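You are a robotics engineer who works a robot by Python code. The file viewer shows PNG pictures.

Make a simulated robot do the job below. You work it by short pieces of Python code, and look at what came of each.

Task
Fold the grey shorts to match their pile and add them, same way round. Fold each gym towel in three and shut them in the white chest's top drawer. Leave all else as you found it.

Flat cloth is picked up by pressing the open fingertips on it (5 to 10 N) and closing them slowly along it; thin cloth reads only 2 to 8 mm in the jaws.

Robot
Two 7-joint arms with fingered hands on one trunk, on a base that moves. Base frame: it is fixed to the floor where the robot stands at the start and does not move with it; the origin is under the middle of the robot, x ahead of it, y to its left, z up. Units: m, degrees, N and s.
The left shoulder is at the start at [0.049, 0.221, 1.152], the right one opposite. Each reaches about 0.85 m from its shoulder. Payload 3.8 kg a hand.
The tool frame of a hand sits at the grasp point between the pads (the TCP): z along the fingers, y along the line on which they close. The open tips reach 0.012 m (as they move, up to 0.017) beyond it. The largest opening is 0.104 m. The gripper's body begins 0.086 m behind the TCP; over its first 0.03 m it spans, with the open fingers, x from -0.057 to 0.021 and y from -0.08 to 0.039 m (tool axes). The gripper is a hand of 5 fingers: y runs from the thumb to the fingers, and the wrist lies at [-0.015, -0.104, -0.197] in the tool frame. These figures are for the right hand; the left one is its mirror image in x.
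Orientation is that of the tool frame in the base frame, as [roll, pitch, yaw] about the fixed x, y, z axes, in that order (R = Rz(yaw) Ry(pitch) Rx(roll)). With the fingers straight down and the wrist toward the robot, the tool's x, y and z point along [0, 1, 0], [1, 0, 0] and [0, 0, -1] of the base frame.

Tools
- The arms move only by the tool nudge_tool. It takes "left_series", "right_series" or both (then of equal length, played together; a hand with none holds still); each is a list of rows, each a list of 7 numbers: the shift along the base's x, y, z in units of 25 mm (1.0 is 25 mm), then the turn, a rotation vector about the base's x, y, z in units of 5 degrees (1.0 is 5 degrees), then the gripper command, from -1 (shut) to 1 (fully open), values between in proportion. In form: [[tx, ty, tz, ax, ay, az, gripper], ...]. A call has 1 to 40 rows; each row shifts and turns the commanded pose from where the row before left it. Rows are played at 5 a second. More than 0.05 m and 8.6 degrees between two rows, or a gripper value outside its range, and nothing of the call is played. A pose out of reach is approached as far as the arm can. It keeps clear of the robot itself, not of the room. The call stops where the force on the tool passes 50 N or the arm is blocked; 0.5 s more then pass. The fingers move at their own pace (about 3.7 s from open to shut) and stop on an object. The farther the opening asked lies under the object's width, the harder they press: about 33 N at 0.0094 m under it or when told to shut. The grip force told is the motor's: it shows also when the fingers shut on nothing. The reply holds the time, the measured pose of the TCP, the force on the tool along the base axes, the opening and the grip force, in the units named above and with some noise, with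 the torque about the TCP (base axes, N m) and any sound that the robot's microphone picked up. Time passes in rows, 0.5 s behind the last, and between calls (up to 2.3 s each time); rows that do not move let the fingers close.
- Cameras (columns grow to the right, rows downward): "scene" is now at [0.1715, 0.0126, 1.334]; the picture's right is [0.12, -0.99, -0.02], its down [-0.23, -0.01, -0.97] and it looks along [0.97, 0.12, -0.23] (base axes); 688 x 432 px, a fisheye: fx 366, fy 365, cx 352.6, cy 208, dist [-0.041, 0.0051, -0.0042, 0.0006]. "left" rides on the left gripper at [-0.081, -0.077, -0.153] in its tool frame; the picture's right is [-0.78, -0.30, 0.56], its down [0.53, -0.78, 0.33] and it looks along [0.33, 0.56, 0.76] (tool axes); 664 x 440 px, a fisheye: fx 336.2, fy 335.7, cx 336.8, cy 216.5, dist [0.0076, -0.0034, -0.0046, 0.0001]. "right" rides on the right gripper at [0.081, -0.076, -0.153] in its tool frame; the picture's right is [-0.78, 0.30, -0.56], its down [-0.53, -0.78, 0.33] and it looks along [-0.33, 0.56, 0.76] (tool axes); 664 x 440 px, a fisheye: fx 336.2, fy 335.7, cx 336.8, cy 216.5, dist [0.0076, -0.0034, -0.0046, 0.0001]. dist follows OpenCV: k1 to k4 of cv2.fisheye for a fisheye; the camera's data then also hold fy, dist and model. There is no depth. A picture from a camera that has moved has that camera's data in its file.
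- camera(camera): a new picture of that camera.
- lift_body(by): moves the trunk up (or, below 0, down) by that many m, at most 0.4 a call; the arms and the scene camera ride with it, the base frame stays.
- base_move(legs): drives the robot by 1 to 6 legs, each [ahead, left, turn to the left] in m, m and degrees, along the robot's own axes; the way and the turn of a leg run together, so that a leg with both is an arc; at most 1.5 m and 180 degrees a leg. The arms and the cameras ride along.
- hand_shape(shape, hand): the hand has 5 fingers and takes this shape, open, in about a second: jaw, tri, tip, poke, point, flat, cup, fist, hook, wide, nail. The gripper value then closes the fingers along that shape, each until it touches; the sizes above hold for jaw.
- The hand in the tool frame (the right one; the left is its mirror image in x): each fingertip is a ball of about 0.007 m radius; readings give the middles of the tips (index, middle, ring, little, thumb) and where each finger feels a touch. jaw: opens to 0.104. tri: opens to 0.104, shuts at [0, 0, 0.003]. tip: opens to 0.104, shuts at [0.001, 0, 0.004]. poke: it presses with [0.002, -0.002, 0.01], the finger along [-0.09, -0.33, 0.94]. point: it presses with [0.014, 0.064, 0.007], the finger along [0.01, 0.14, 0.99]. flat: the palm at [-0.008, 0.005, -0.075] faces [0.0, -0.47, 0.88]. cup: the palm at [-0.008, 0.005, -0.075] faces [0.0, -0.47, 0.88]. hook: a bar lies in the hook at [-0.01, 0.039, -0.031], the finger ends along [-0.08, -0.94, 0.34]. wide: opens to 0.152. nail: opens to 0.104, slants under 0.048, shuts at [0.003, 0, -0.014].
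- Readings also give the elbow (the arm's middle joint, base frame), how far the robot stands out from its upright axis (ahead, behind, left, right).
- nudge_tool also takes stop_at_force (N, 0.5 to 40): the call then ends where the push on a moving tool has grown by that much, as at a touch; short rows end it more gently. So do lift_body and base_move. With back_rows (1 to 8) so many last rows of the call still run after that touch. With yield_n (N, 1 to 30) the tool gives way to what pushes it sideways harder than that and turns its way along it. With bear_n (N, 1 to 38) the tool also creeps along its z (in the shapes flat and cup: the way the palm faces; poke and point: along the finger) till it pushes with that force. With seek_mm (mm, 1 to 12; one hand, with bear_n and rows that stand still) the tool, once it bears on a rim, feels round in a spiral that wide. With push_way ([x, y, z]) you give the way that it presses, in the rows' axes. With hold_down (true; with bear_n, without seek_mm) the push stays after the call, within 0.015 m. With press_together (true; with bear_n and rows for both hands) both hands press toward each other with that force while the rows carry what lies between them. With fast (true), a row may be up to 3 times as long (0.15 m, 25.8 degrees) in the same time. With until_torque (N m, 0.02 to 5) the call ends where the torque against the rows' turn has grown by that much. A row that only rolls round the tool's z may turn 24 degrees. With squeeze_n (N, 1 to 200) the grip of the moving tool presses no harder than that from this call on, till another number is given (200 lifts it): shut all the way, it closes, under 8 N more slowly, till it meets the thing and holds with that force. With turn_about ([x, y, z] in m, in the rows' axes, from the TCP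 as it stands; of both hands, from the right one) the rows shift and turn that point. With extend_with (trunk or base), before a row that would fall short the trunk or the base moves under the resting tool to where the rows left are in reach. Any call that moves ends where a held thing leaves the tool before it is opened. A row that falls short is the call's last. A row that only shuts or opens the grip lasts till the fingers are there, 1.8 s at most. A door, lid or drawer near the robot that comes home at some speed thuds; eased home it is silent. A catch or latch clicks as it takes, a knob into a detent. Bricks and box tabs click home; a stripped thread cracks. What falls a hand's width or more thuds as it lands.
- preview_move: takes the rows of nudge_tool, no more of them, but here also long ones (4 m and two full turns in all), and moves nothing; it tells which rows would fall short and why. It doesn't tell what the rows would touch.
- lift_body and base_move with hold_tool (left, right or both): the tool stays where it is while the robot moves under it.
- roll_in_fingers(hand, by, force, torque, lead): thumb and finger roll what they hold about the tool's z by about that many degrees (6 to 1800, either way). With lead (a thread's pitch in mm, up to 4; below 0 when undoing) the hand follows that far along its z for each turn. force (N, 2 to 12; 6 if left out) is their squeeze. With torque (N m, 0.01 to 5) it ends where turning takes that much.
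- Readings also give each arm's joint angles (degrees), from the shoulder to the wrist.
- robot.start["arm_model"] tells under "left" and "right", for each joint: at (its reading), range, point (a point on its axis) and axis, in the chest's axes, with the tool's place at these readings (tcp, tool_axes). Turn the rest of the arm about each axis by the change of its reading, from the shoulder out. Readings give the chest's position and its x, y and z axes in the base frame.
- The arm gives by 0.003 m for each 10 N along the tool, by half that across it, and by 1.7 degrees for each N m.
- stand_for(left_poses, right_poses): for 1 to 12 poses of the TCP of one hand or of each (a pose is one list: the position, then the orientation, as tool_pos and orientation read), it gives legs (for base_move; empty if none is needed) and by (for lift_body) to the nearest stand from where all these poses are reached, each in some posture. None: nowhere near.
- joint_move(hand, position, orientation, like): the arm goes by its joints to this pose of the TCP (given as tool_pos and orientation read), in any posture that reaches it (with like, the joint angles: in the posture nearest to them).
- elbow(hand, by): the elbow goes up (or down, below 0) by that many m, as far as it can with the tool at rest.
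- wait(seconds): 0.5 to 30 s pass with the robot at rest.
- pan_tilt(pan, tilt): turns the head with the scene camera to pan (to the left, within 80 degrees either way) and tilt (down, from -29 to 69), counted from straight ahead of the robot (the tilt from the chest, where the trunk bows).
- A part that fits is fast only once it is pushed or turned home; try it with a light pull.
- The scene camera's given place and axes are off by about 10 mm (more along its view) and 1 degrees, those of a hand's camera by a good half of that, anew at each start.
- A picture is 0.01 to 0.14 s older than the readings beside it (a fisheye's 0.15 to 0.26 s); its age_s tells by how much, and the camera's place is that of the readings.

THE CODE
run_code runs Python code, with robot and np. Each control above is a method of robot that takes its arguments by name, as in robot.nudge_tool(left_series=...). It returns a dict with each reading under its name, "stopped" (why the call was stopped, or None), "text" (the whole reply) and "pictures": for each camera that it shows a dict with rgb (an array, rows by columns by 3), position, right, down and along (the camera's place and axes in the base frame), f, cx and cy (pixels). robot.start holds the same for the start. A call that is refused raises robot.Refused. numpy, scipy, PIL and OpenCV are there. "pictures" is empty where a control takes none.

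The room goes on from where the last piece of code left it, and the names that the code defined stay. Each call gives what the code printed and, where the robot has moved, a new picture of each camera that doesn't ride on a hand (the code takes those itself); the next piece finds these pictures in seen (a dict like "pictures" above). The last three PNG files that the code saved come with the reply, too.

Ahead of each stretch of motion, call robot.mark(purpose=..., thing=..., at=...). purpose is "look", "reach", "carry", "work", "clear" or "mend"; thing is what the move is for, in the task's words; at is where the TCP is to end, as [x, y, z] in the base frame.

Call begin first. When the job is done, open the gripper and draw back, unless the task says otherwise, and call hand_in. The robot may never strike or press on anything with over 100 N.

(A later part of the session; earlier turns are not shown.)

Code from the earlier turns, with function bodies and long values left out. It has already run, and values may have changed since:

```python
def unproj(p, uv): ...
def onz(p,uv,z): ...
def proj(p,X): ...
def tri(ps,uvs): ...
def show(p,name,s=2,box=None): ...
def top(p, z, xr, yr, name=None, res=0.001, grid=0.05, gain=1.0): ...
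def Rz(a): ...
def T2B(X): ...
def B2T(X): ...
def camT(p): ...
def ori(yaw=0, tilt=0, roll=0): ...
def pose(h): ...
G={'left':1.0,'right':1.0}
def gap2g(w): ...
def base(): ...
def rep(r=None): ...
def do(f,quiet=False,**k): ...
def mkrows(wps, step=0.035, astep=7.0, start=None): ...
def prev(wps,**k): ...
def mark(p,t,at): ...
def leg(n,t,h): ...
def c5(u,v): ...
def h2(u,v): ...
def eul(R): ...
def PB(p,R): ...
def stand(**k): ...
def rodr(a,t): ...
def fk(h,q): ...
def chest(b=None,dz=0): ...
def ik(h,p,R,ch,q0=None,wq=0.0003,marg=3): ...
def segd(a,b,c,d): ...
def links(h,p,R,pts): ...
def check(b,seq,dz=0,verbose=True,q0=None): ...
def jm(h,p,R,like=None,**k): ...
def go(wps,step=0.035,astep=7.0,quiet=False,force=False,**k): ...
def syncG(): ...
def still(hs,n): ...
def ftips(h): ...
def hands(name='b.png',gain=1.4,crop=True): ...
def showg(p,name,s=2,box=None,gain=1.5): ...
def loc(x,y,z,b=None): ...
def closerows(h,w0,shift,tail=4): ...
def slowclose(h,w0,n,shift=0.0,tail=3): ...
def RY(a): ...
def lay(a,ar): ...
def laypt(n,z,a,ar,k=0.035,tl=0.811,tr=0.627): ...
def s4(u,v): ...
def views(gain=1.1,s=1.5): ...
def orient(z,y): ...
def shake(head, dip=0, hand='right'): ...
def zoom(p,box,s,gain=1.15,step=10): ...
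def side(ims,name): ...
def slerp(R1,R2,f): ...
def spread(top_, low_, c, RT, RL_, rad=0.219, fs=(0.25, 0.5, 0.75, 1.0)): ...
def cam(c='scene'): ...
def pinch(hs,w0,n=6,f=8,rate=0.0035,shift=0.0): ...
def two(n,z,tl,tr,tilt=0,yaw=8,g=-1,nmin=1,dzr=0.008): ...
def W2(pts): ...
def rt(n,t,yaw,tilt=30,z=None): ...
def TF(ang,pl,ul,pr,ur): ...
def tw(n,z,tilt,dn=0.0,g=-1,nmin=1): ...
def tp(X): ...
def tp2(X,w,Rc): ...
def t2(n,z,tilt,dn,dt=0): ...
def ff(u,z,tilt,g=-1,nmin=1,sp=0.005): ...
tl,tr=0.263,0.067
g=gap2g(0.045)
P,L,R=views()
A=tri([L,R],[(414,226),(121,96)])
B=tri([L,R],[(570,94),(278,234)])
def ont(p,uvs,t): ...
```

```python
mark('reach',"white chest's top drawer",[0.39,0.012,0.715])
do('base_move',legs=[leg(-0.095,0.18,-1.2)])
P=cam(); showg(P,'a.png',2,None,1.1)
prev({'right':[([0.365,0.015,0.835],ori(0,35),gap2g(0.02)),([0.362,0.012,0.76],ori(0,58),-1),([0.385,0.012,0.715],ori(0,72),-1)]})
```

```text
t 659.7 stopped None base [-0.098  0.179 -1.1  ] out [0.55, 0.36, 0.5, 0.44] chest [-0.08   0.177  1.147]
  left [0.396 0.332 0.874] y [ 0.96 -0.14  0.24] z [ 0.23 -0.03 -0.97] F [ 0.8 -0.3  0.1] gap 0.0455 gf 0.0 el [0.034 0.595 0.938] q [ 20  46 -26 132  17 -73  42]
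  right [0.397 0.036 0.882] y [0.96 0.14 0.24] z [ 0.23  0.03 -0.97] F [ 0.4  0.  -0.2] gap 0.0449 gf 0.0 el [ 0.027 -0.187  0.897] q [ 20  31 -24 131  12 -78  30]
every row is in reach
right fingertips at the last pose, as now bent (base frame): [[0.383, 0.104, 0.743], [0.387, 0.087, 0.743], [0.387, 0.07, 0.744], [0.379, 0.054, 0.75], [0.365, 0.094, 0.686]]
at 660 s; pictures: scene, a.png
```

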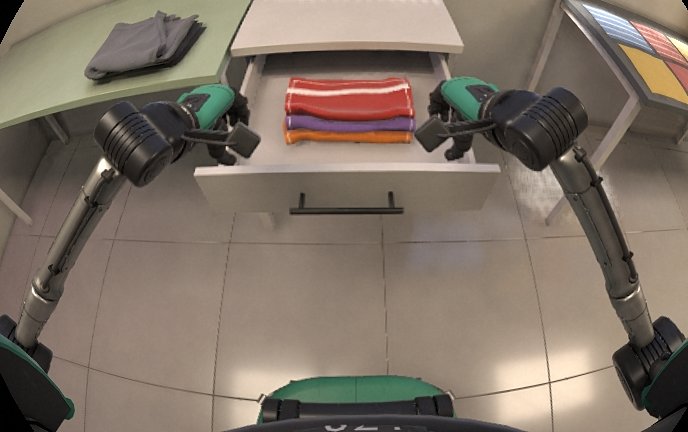

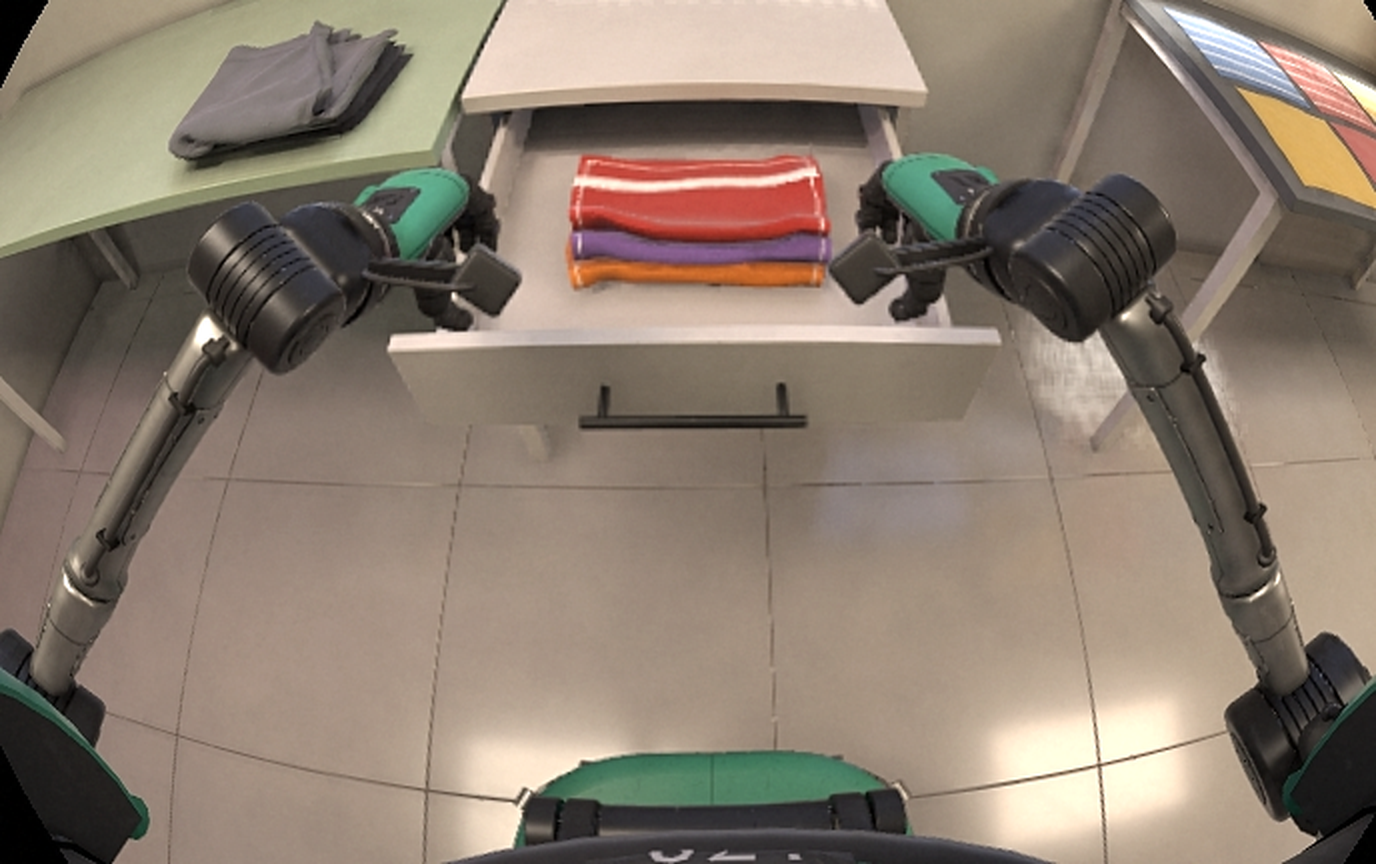

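```python
print(onz(P,np.array([(390,351),(1000,343)])/2,0.78),onz(P,np.array([(580,422),(806,420)])/2,0.712))
go({'right':[([0.365,0.015,0.835],ori(0,35),gap2g(0.02)),([0.362,0.012,0.76],ori(0,58),-1),([0.385,0.012,0.715],ori(0,72),-1)]},step=0.025,astep=6)
P,L,R=views()
```

```text
[[ 0.413  0.44   0.78 ]
 [ 0.412 -0.085  0.78 ]] [[0.38  0.277 0.712]
 [0.378 0.082 0.712]]
t 662.3 stopped None base [-0.098  0.179 -1.1  ] out [0.55, 0.36, 0.5, 0.39] chest [-0.083  0.178  1.147]
  left [0.394 0.332 0.875] y [ 0.96 -0.14  0.24] z [ 0.24 -0.03 -0.97] F [ 0.6 -0.4  0.2] gap 0.0455 gf 0.0 el [0.035 0.596 0.937] q [ 21  46 -26 132  17 -73  41]
  right [0.383 0.012 0.716] y [0.3  0.   0.95] z [ 0.95 -0.   -0.3 ] F [-0.   0.4  1.1] gap 0.0 gf 3.3 el [-0.072 -0.137  0.864] q [  -1   22  -35   81 -131  -58  147]
   right joints allow a turn about the tool's z of: [20.0, -150.0]
at 662 s; pictures: scene, a.png, b.png
```

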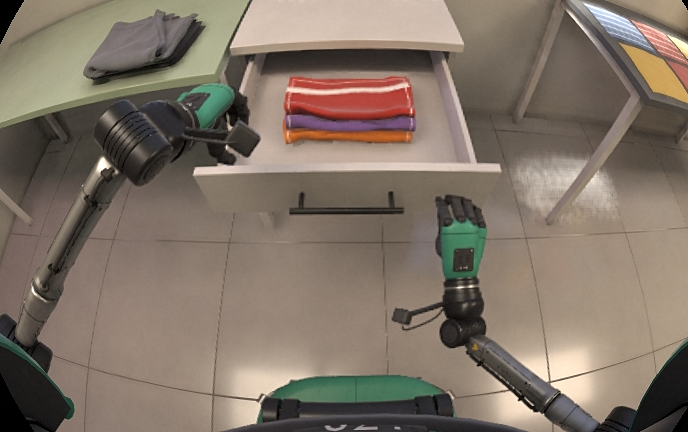

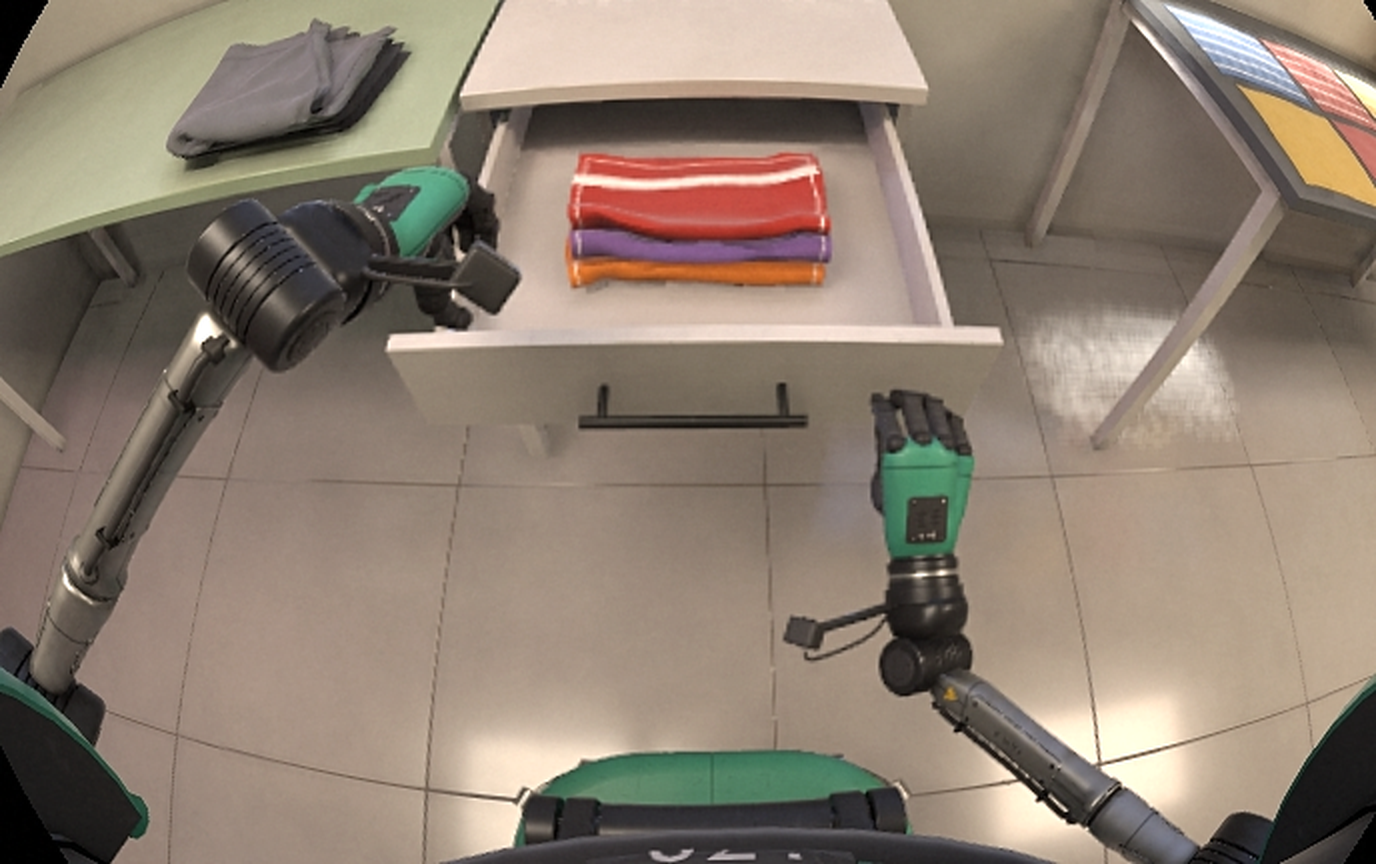

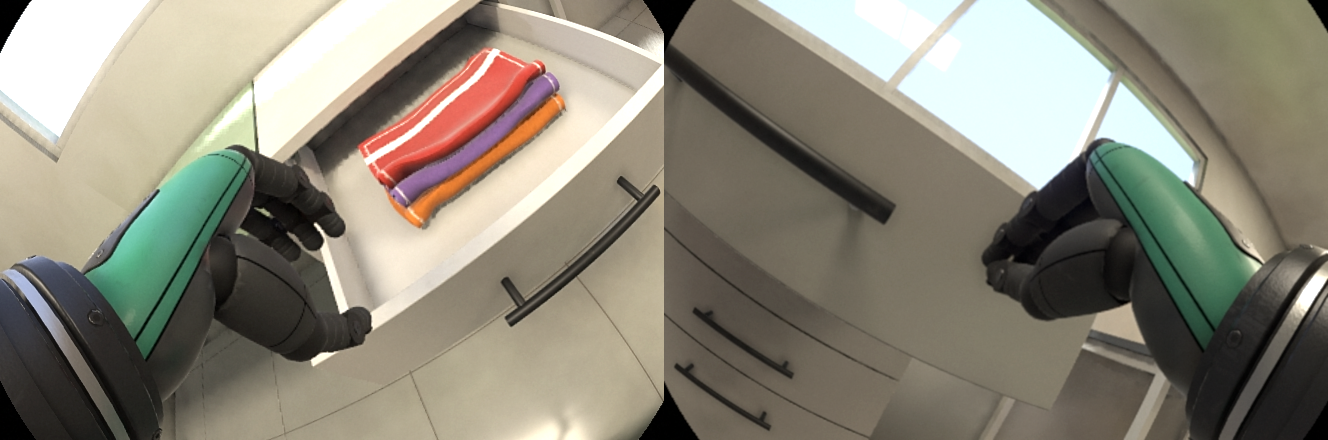

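```python
mark('work',"white chest's top drawer",[0.778,0.003,0.715])
go({'right':[([0.405,0.012,0.715],None,-1,4),([0.42,0.011,0.715],None,-1,2),([0.495,0.009,0.715],None,-1)]},step=0.013)
P0=cam()
r=do('base_move',legs=[[0.14,0.0,0.0]],stop_at_force=20)
P,L,R=views()
```

```text
t 665.2 stopped None base [-0.098  0.179 -1.1  ] out [0.6, 0.36, 0.5, 0.36] chest [-0.083  0.178  1.147]
  left [0.394 0.332 0.876] y [ 0.96 -0.14  0.24] z [ 0.24 -0.03 -0.97] F [ 0.8 -0.2 -0.5] gap 0.0455 gf 0.1 el [0.035 0.596 0.938] q [ 21  46 -26 132  17 -73  41]
  right [0.494 0.009 0.716] y [0.31 0.   0.95] z [ 0.95 -0.   -0.31] F [-2.7  0.9  0.8] gap 0.0 gf 2.5 el [ 0.022 -0.105  0.863] q [  18   15  -36   60 -131  -54  154]
   right_touch: [[0.0026, 0.003, 0.008], -, -, -, -] | right joints allow a turn about the tool's z of: [70.0, -290.0]
t 670.5 stopped None base [ 0.043  0.178 -1.3  ] out [0.6, 0.37, 0.5, 0.36] chest [0.058 0.175 1.147]
  left [0.535 0.329 0.875] y [ 0.96 -0.14  0.24] z [ 0.24 -0.03 -0.97] F [ 0.3  0.1 -0.3] gap 0.0455 gf 0.1 el [0.176 0.593 0.938] q [ 21  46 -26 132  17 -73  41]
  right [0.634 0.006 0.715] y [0.31 0.   0.95] z [ 0.95 -0.   -0.31] F [-3.4  0.4  0.7] gap 0.0 gf 3.2 el [ 0.16  -0.108  0.863] q [  18   15  -36   60 -131  -54  154]
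   right_touch: [[0.0028, 0.0027, 0.0074], -, -, -, -]
at 670 s; pictures: scene, a.png, b.png
```

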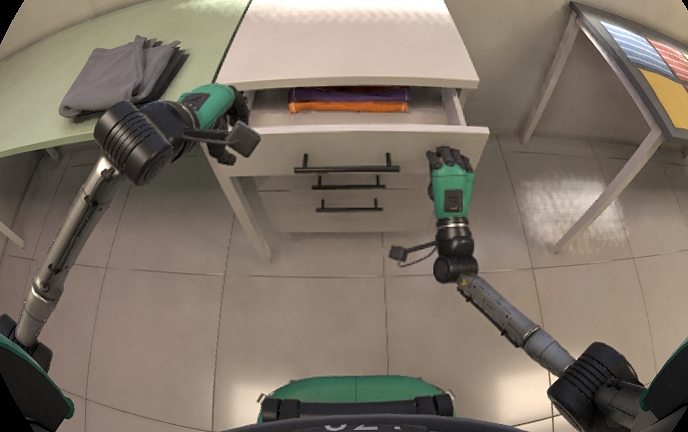

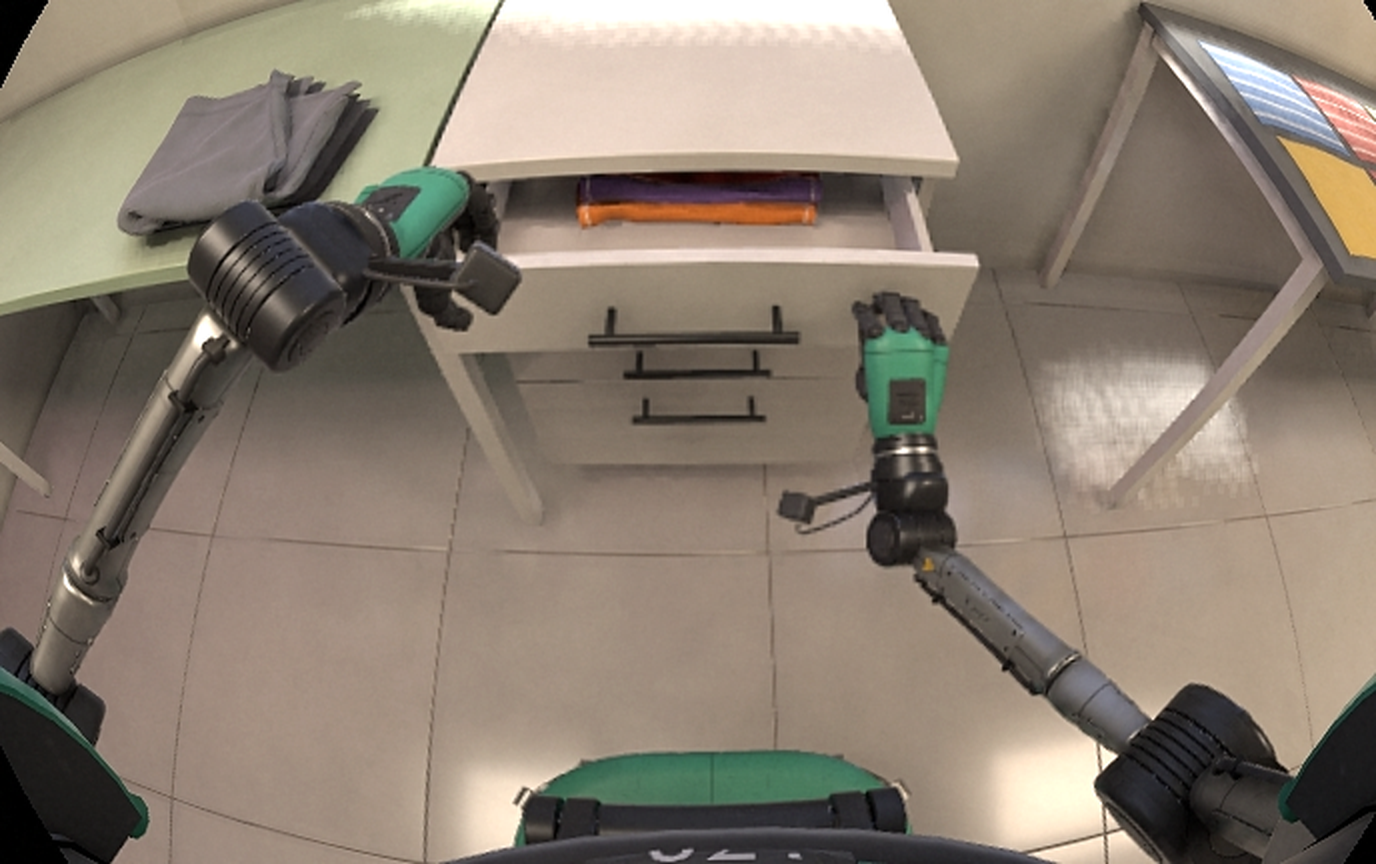

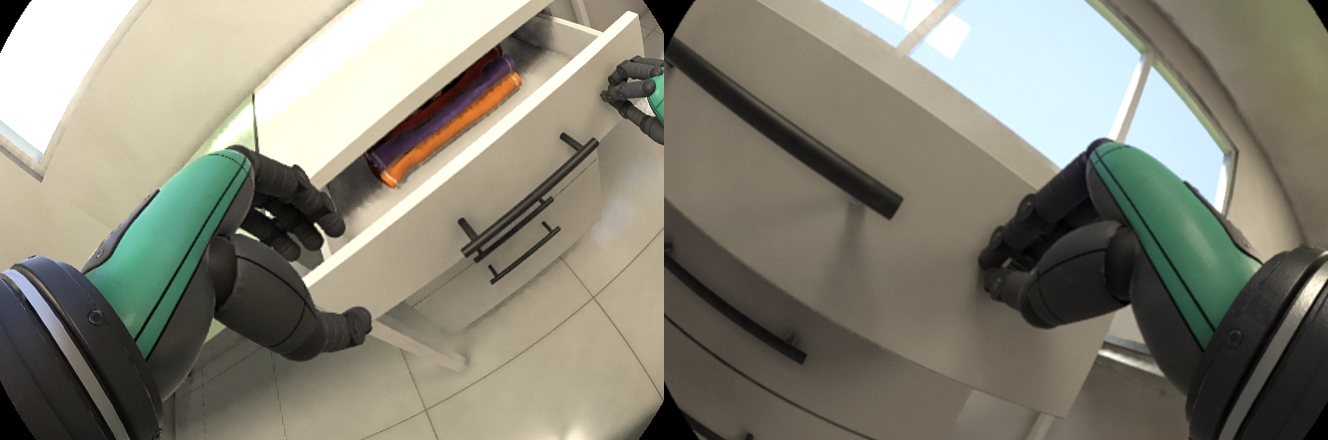

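```python
r=do('base_move',legs=[[0.11,0.0,0.0]],stop_at_force=20)
p=pose('right')[0]
r=go({'right':[([0.79,p[1]-0.001,p[2]],None,-1)]},step=0.004,stop_at_force=10)
print([l for l in r['text'].split('\n') if 'sound' in l or 'heard' in l or 'stopped' in l])
P,L,R=views()
```

```text
t 674.8 stopped None base [ 0.156  0.174 -0.5  ] out [0.6, 0.36, 0.5, 0.36] chest [0.167 0.173 1.147]
  left [0.643 0.328 0.875] y [ 0.96 -0.14  0.24] z [ 0.24 -0.03 -0.97] F [ 0.5 -0.2 -0.4] gap 0.0455 gf 0.0 el [0.284 0.591 0.938] q [ 21  46 -26 132  17 -73  42]
  right [0.742 0.005 0.716] y [0.31 0.   0.95] z [ 0.95 -0.   -0.31] F [-3.8 -1.   0.9] gap 0.0 gf 3.1 el [ 0.268 -0.111  0.863] q [  17   15  -36   61 -131  -54  154]
   right_touch: [[0.0026, 0.002, 0.0083], -, -, -, -]
!! stopped stopped in row 13 (right hand): the force on the tool changed by as much as was asked; the commanded pose now lies on the row's line, as far along as the tool got
t 677.9 stopped stopped in row 13 (right hand): the force on the tool changed by as much as was asked; the commanded pose now lies on the row's line, as far along as the tool got base [ 0.156  0.174 -0.5  ] out [0.64, 0.36, 0.5, 0.35] chest [0.166 0.173 1.147]
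  left [0.642 0.328 0.876] y [ 0.96 -0.14  0.24] z [ 0.24 -0.03 -0.97] F [ 0.5 -0.1 -0.4] gap 0.0455 gf 0.1 el [0.284 0.591 0.938] q [ 21  46 -26 132  17 -73  41]
  right [0.778 0.005 0.715] y [0.31 0.   0.95] z [ 0.95 -0.   -0.31] F [-3.1  0.4  0.2] gap 0.0 gf 3.2 el [ 0.31  -0.1    0.874] q [  26   14  -41   50 -128  -56  156]
   right_touch: [[0.0032, 0.0024, 0.007], -, -, -, -] | right joints allow a turn about the tool's z of: [50.0, -290.0] | heard: click | stopped in row 13 (right hand): the force on the tool changed by as much as was asked; the commanded pose now lies on the row's line, as far along as the tool got
['heard: click', "stopped in row 13 (right hand): the force on the tool changed by as much as was asked; the commanded pose now lies on the row's line, as far along as the tool got"]
at 678 s; pictures: scene, a.png, b.png
```

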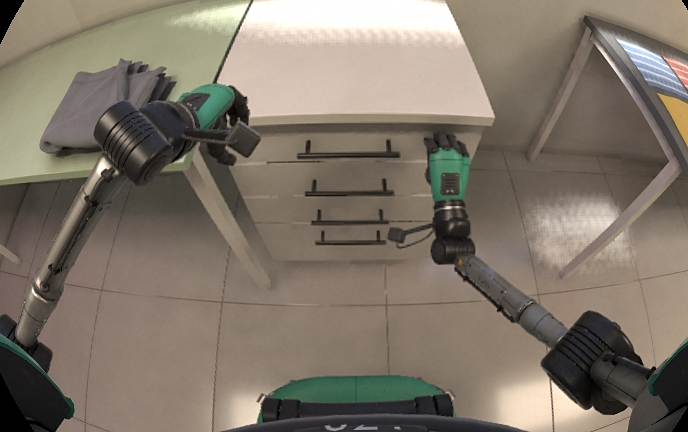

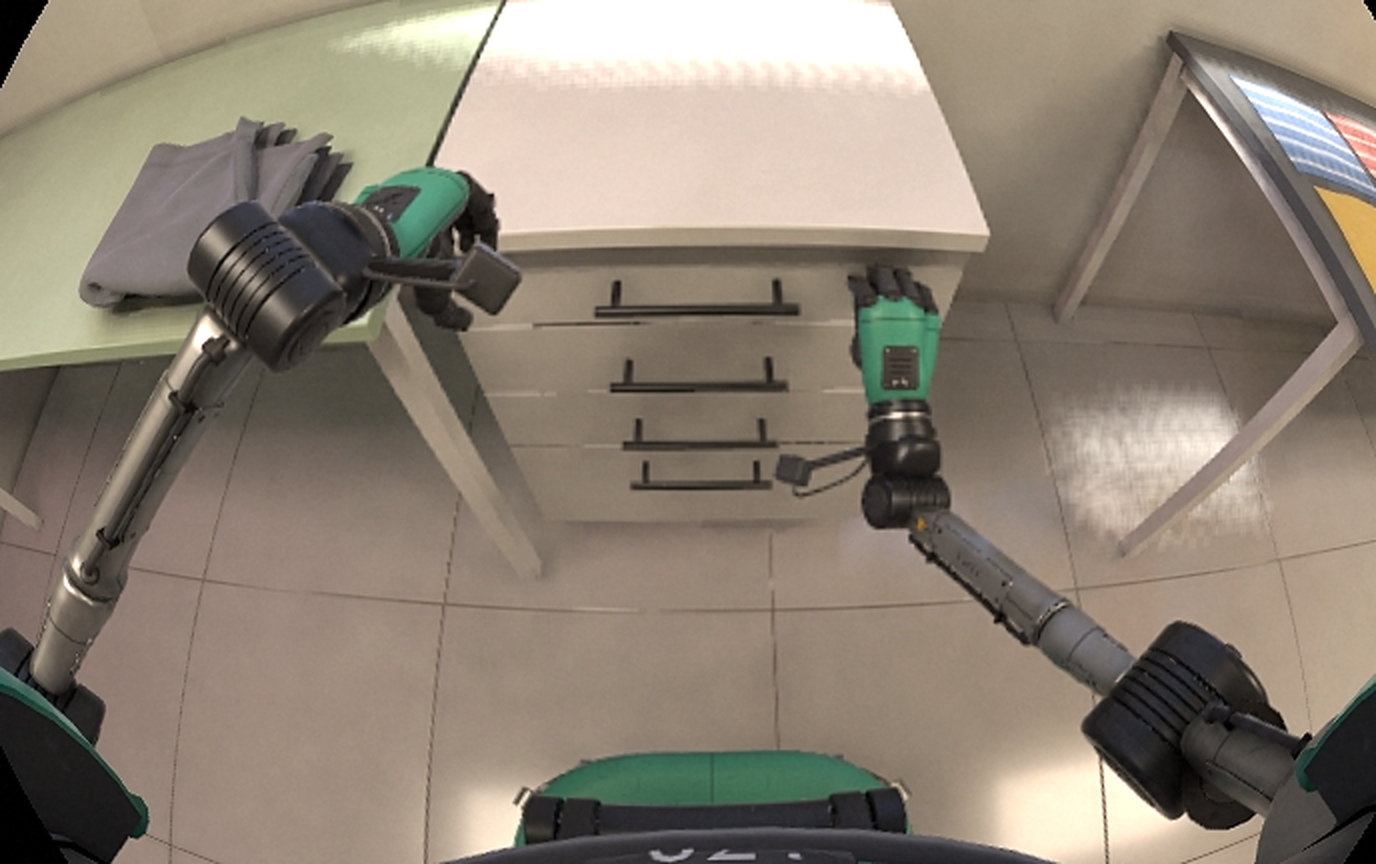

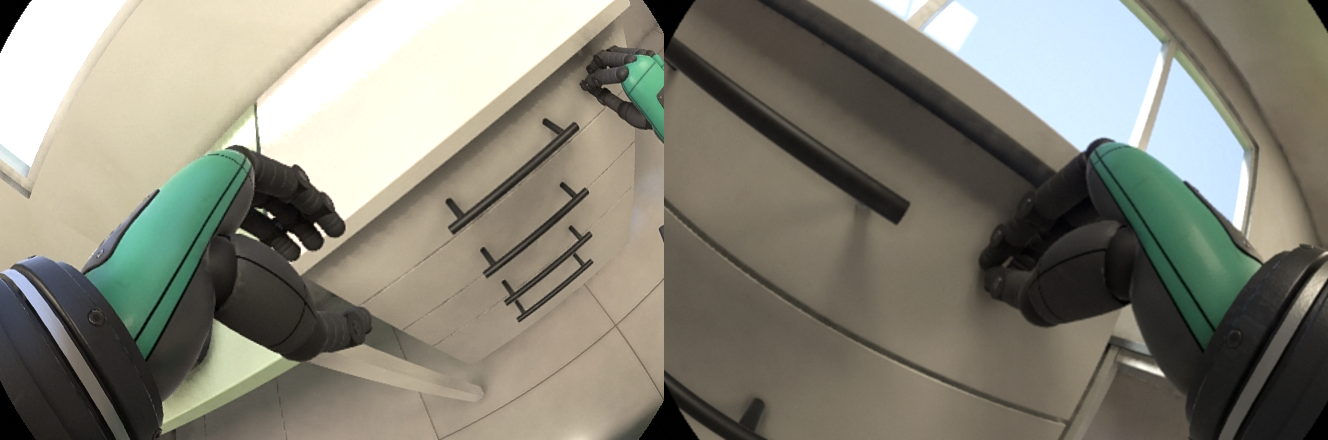

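```python
mark('clear',"white chest's top drawer",[0.64,-0.02,0.72])
go({'right':[([0.745,0.003,0.716],None,-1,2),([0.645,-0.02,0.72],None,1.0,8)],'left':[([0.635,0.335,0.878],None,G['left'],2),([0.61,0.37,0.89],None,1.0,8)]},step=0.02)
do('wait',seconds=1.5,quiet=True)
P,L,R=views()
showg(P,'c.png',4,(10,30,330,230),1.15)
print(onz(P,np.array([(596,312),(798,309)])/2,0.712))
```

```text
t 680.4 stopped None base [ 0.156  0.174 -0.5  ] out [0.53, 0.36, 0.54, 0.42] chest [0.166 0.173 1.148]
  left [0.61  0.369 0.89 ] y [ 0.96 -0.14  0.24] z [ 0.24 -0.03 -0.97] F [ 0.3 -0.3 -0.4] gap 0.0987 gf 0.1 el [0.242 0.631 0.975] q [  8  56 -14 140  24 -69  43]
  right [ 0.646 -0.021  0.72 ] y [0.31 0.   0.95] z [ 0.95 -0.   -0.31] F [-0.3  0.3  0.3] gap 0.0921 gf 0.1 el [ 0.192 -0.165  0.873] q [   2   27  -38   80 -125  -58  148]
   left joints allow a turn about the tool's z of: [230.0, -60.0] | right joints allow a turn about the tool's z of: [100.0, -280.0]
[[0.753 0.269 0.712]
 [0.754 0.074 0.712]]
at 682 s; pictures: scene, a.png, b.png, c.png
```

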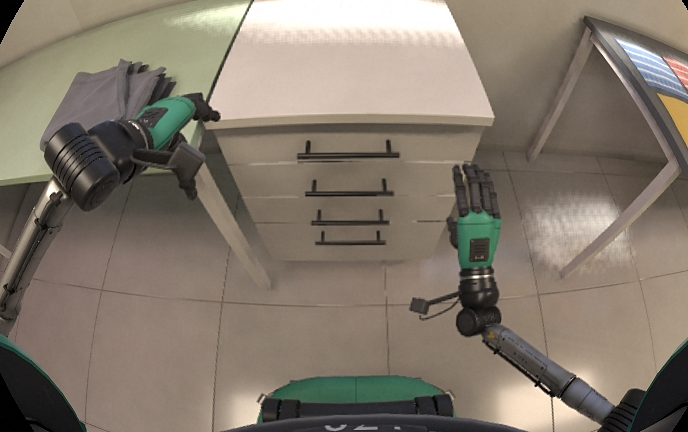

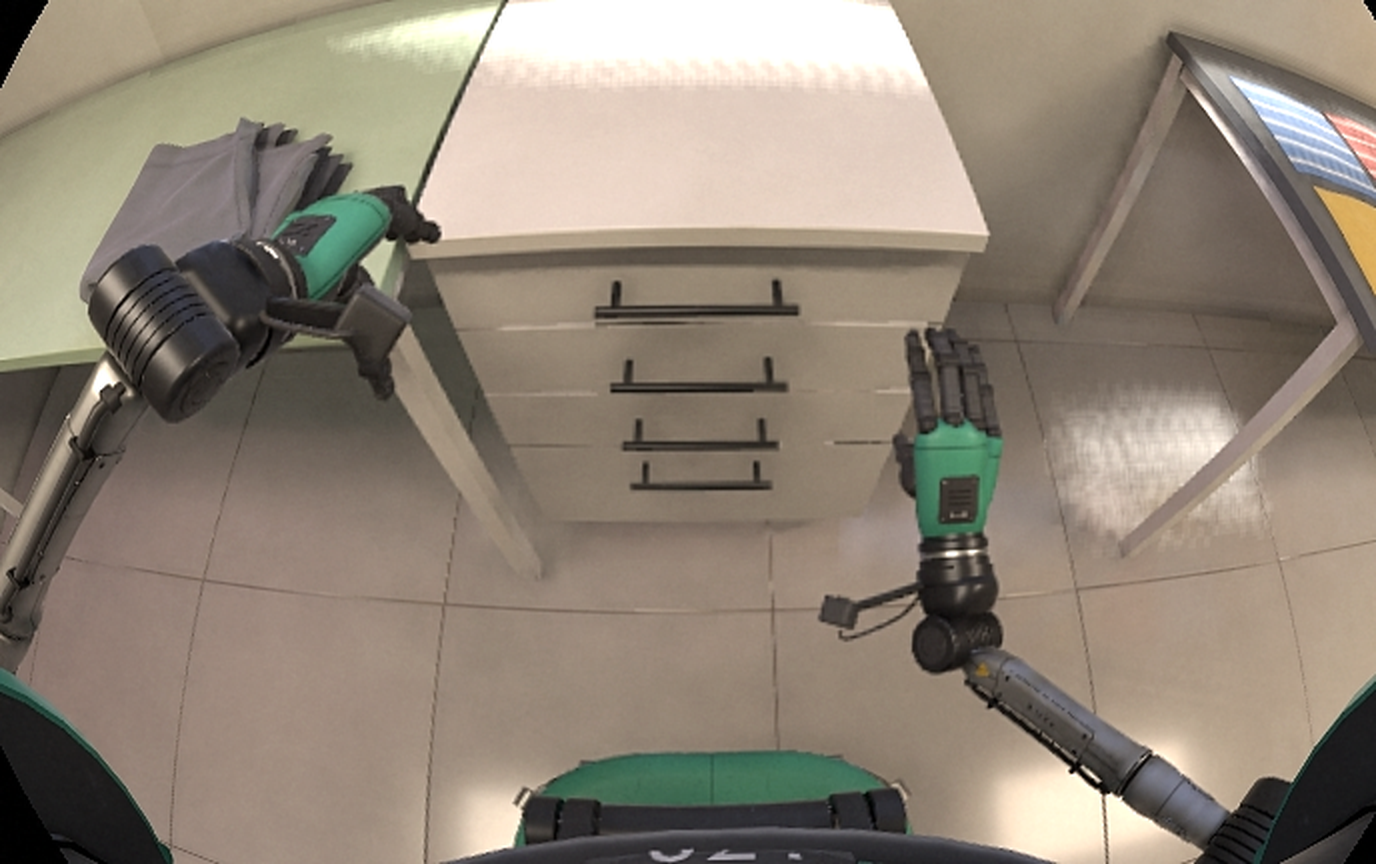

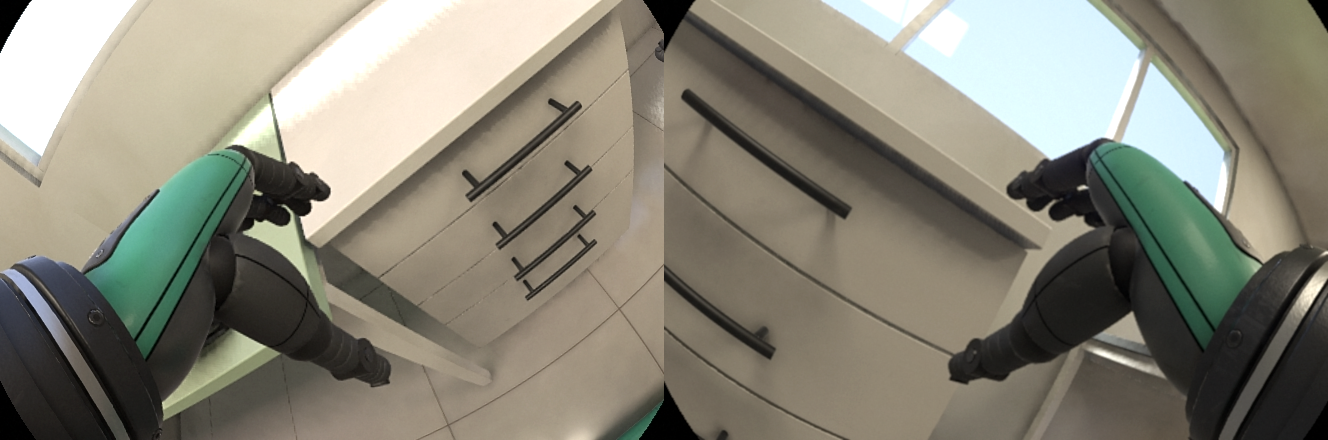

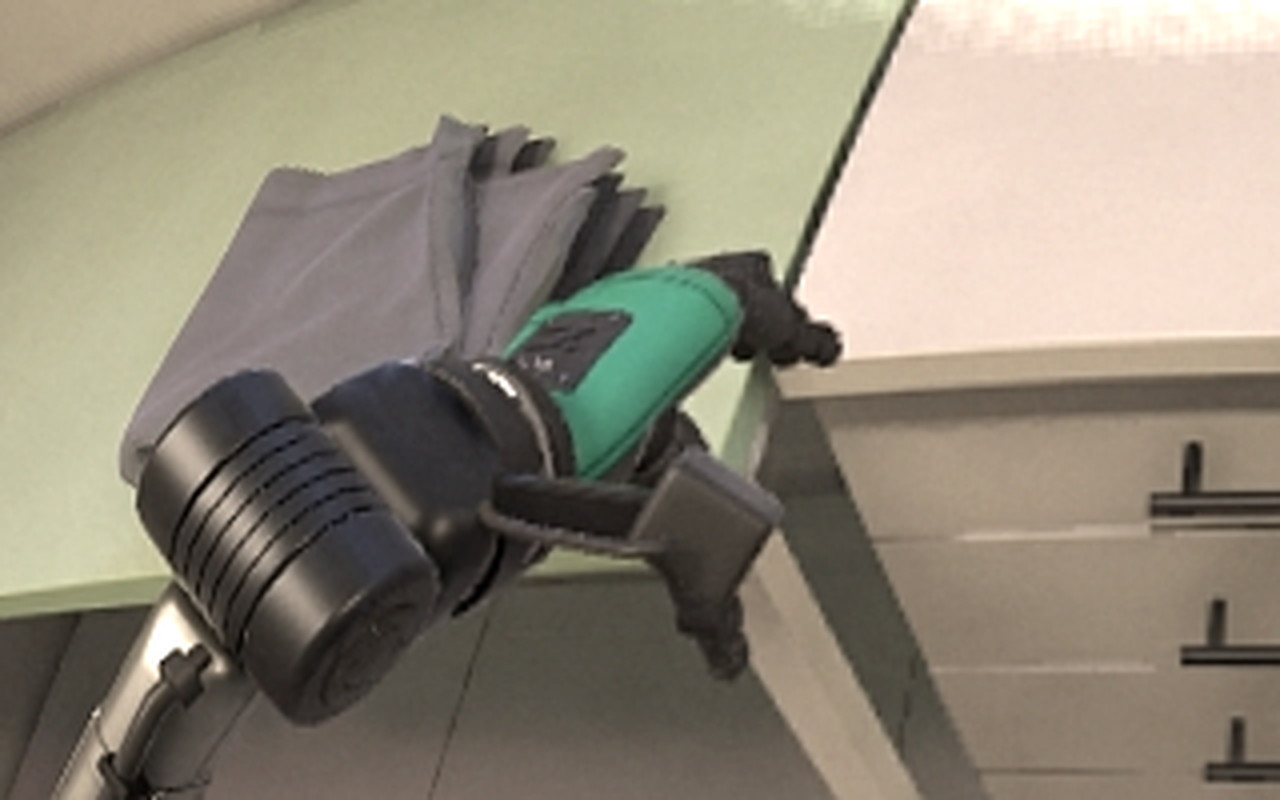

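Request:
hand_in()

```text
Handed in.
```

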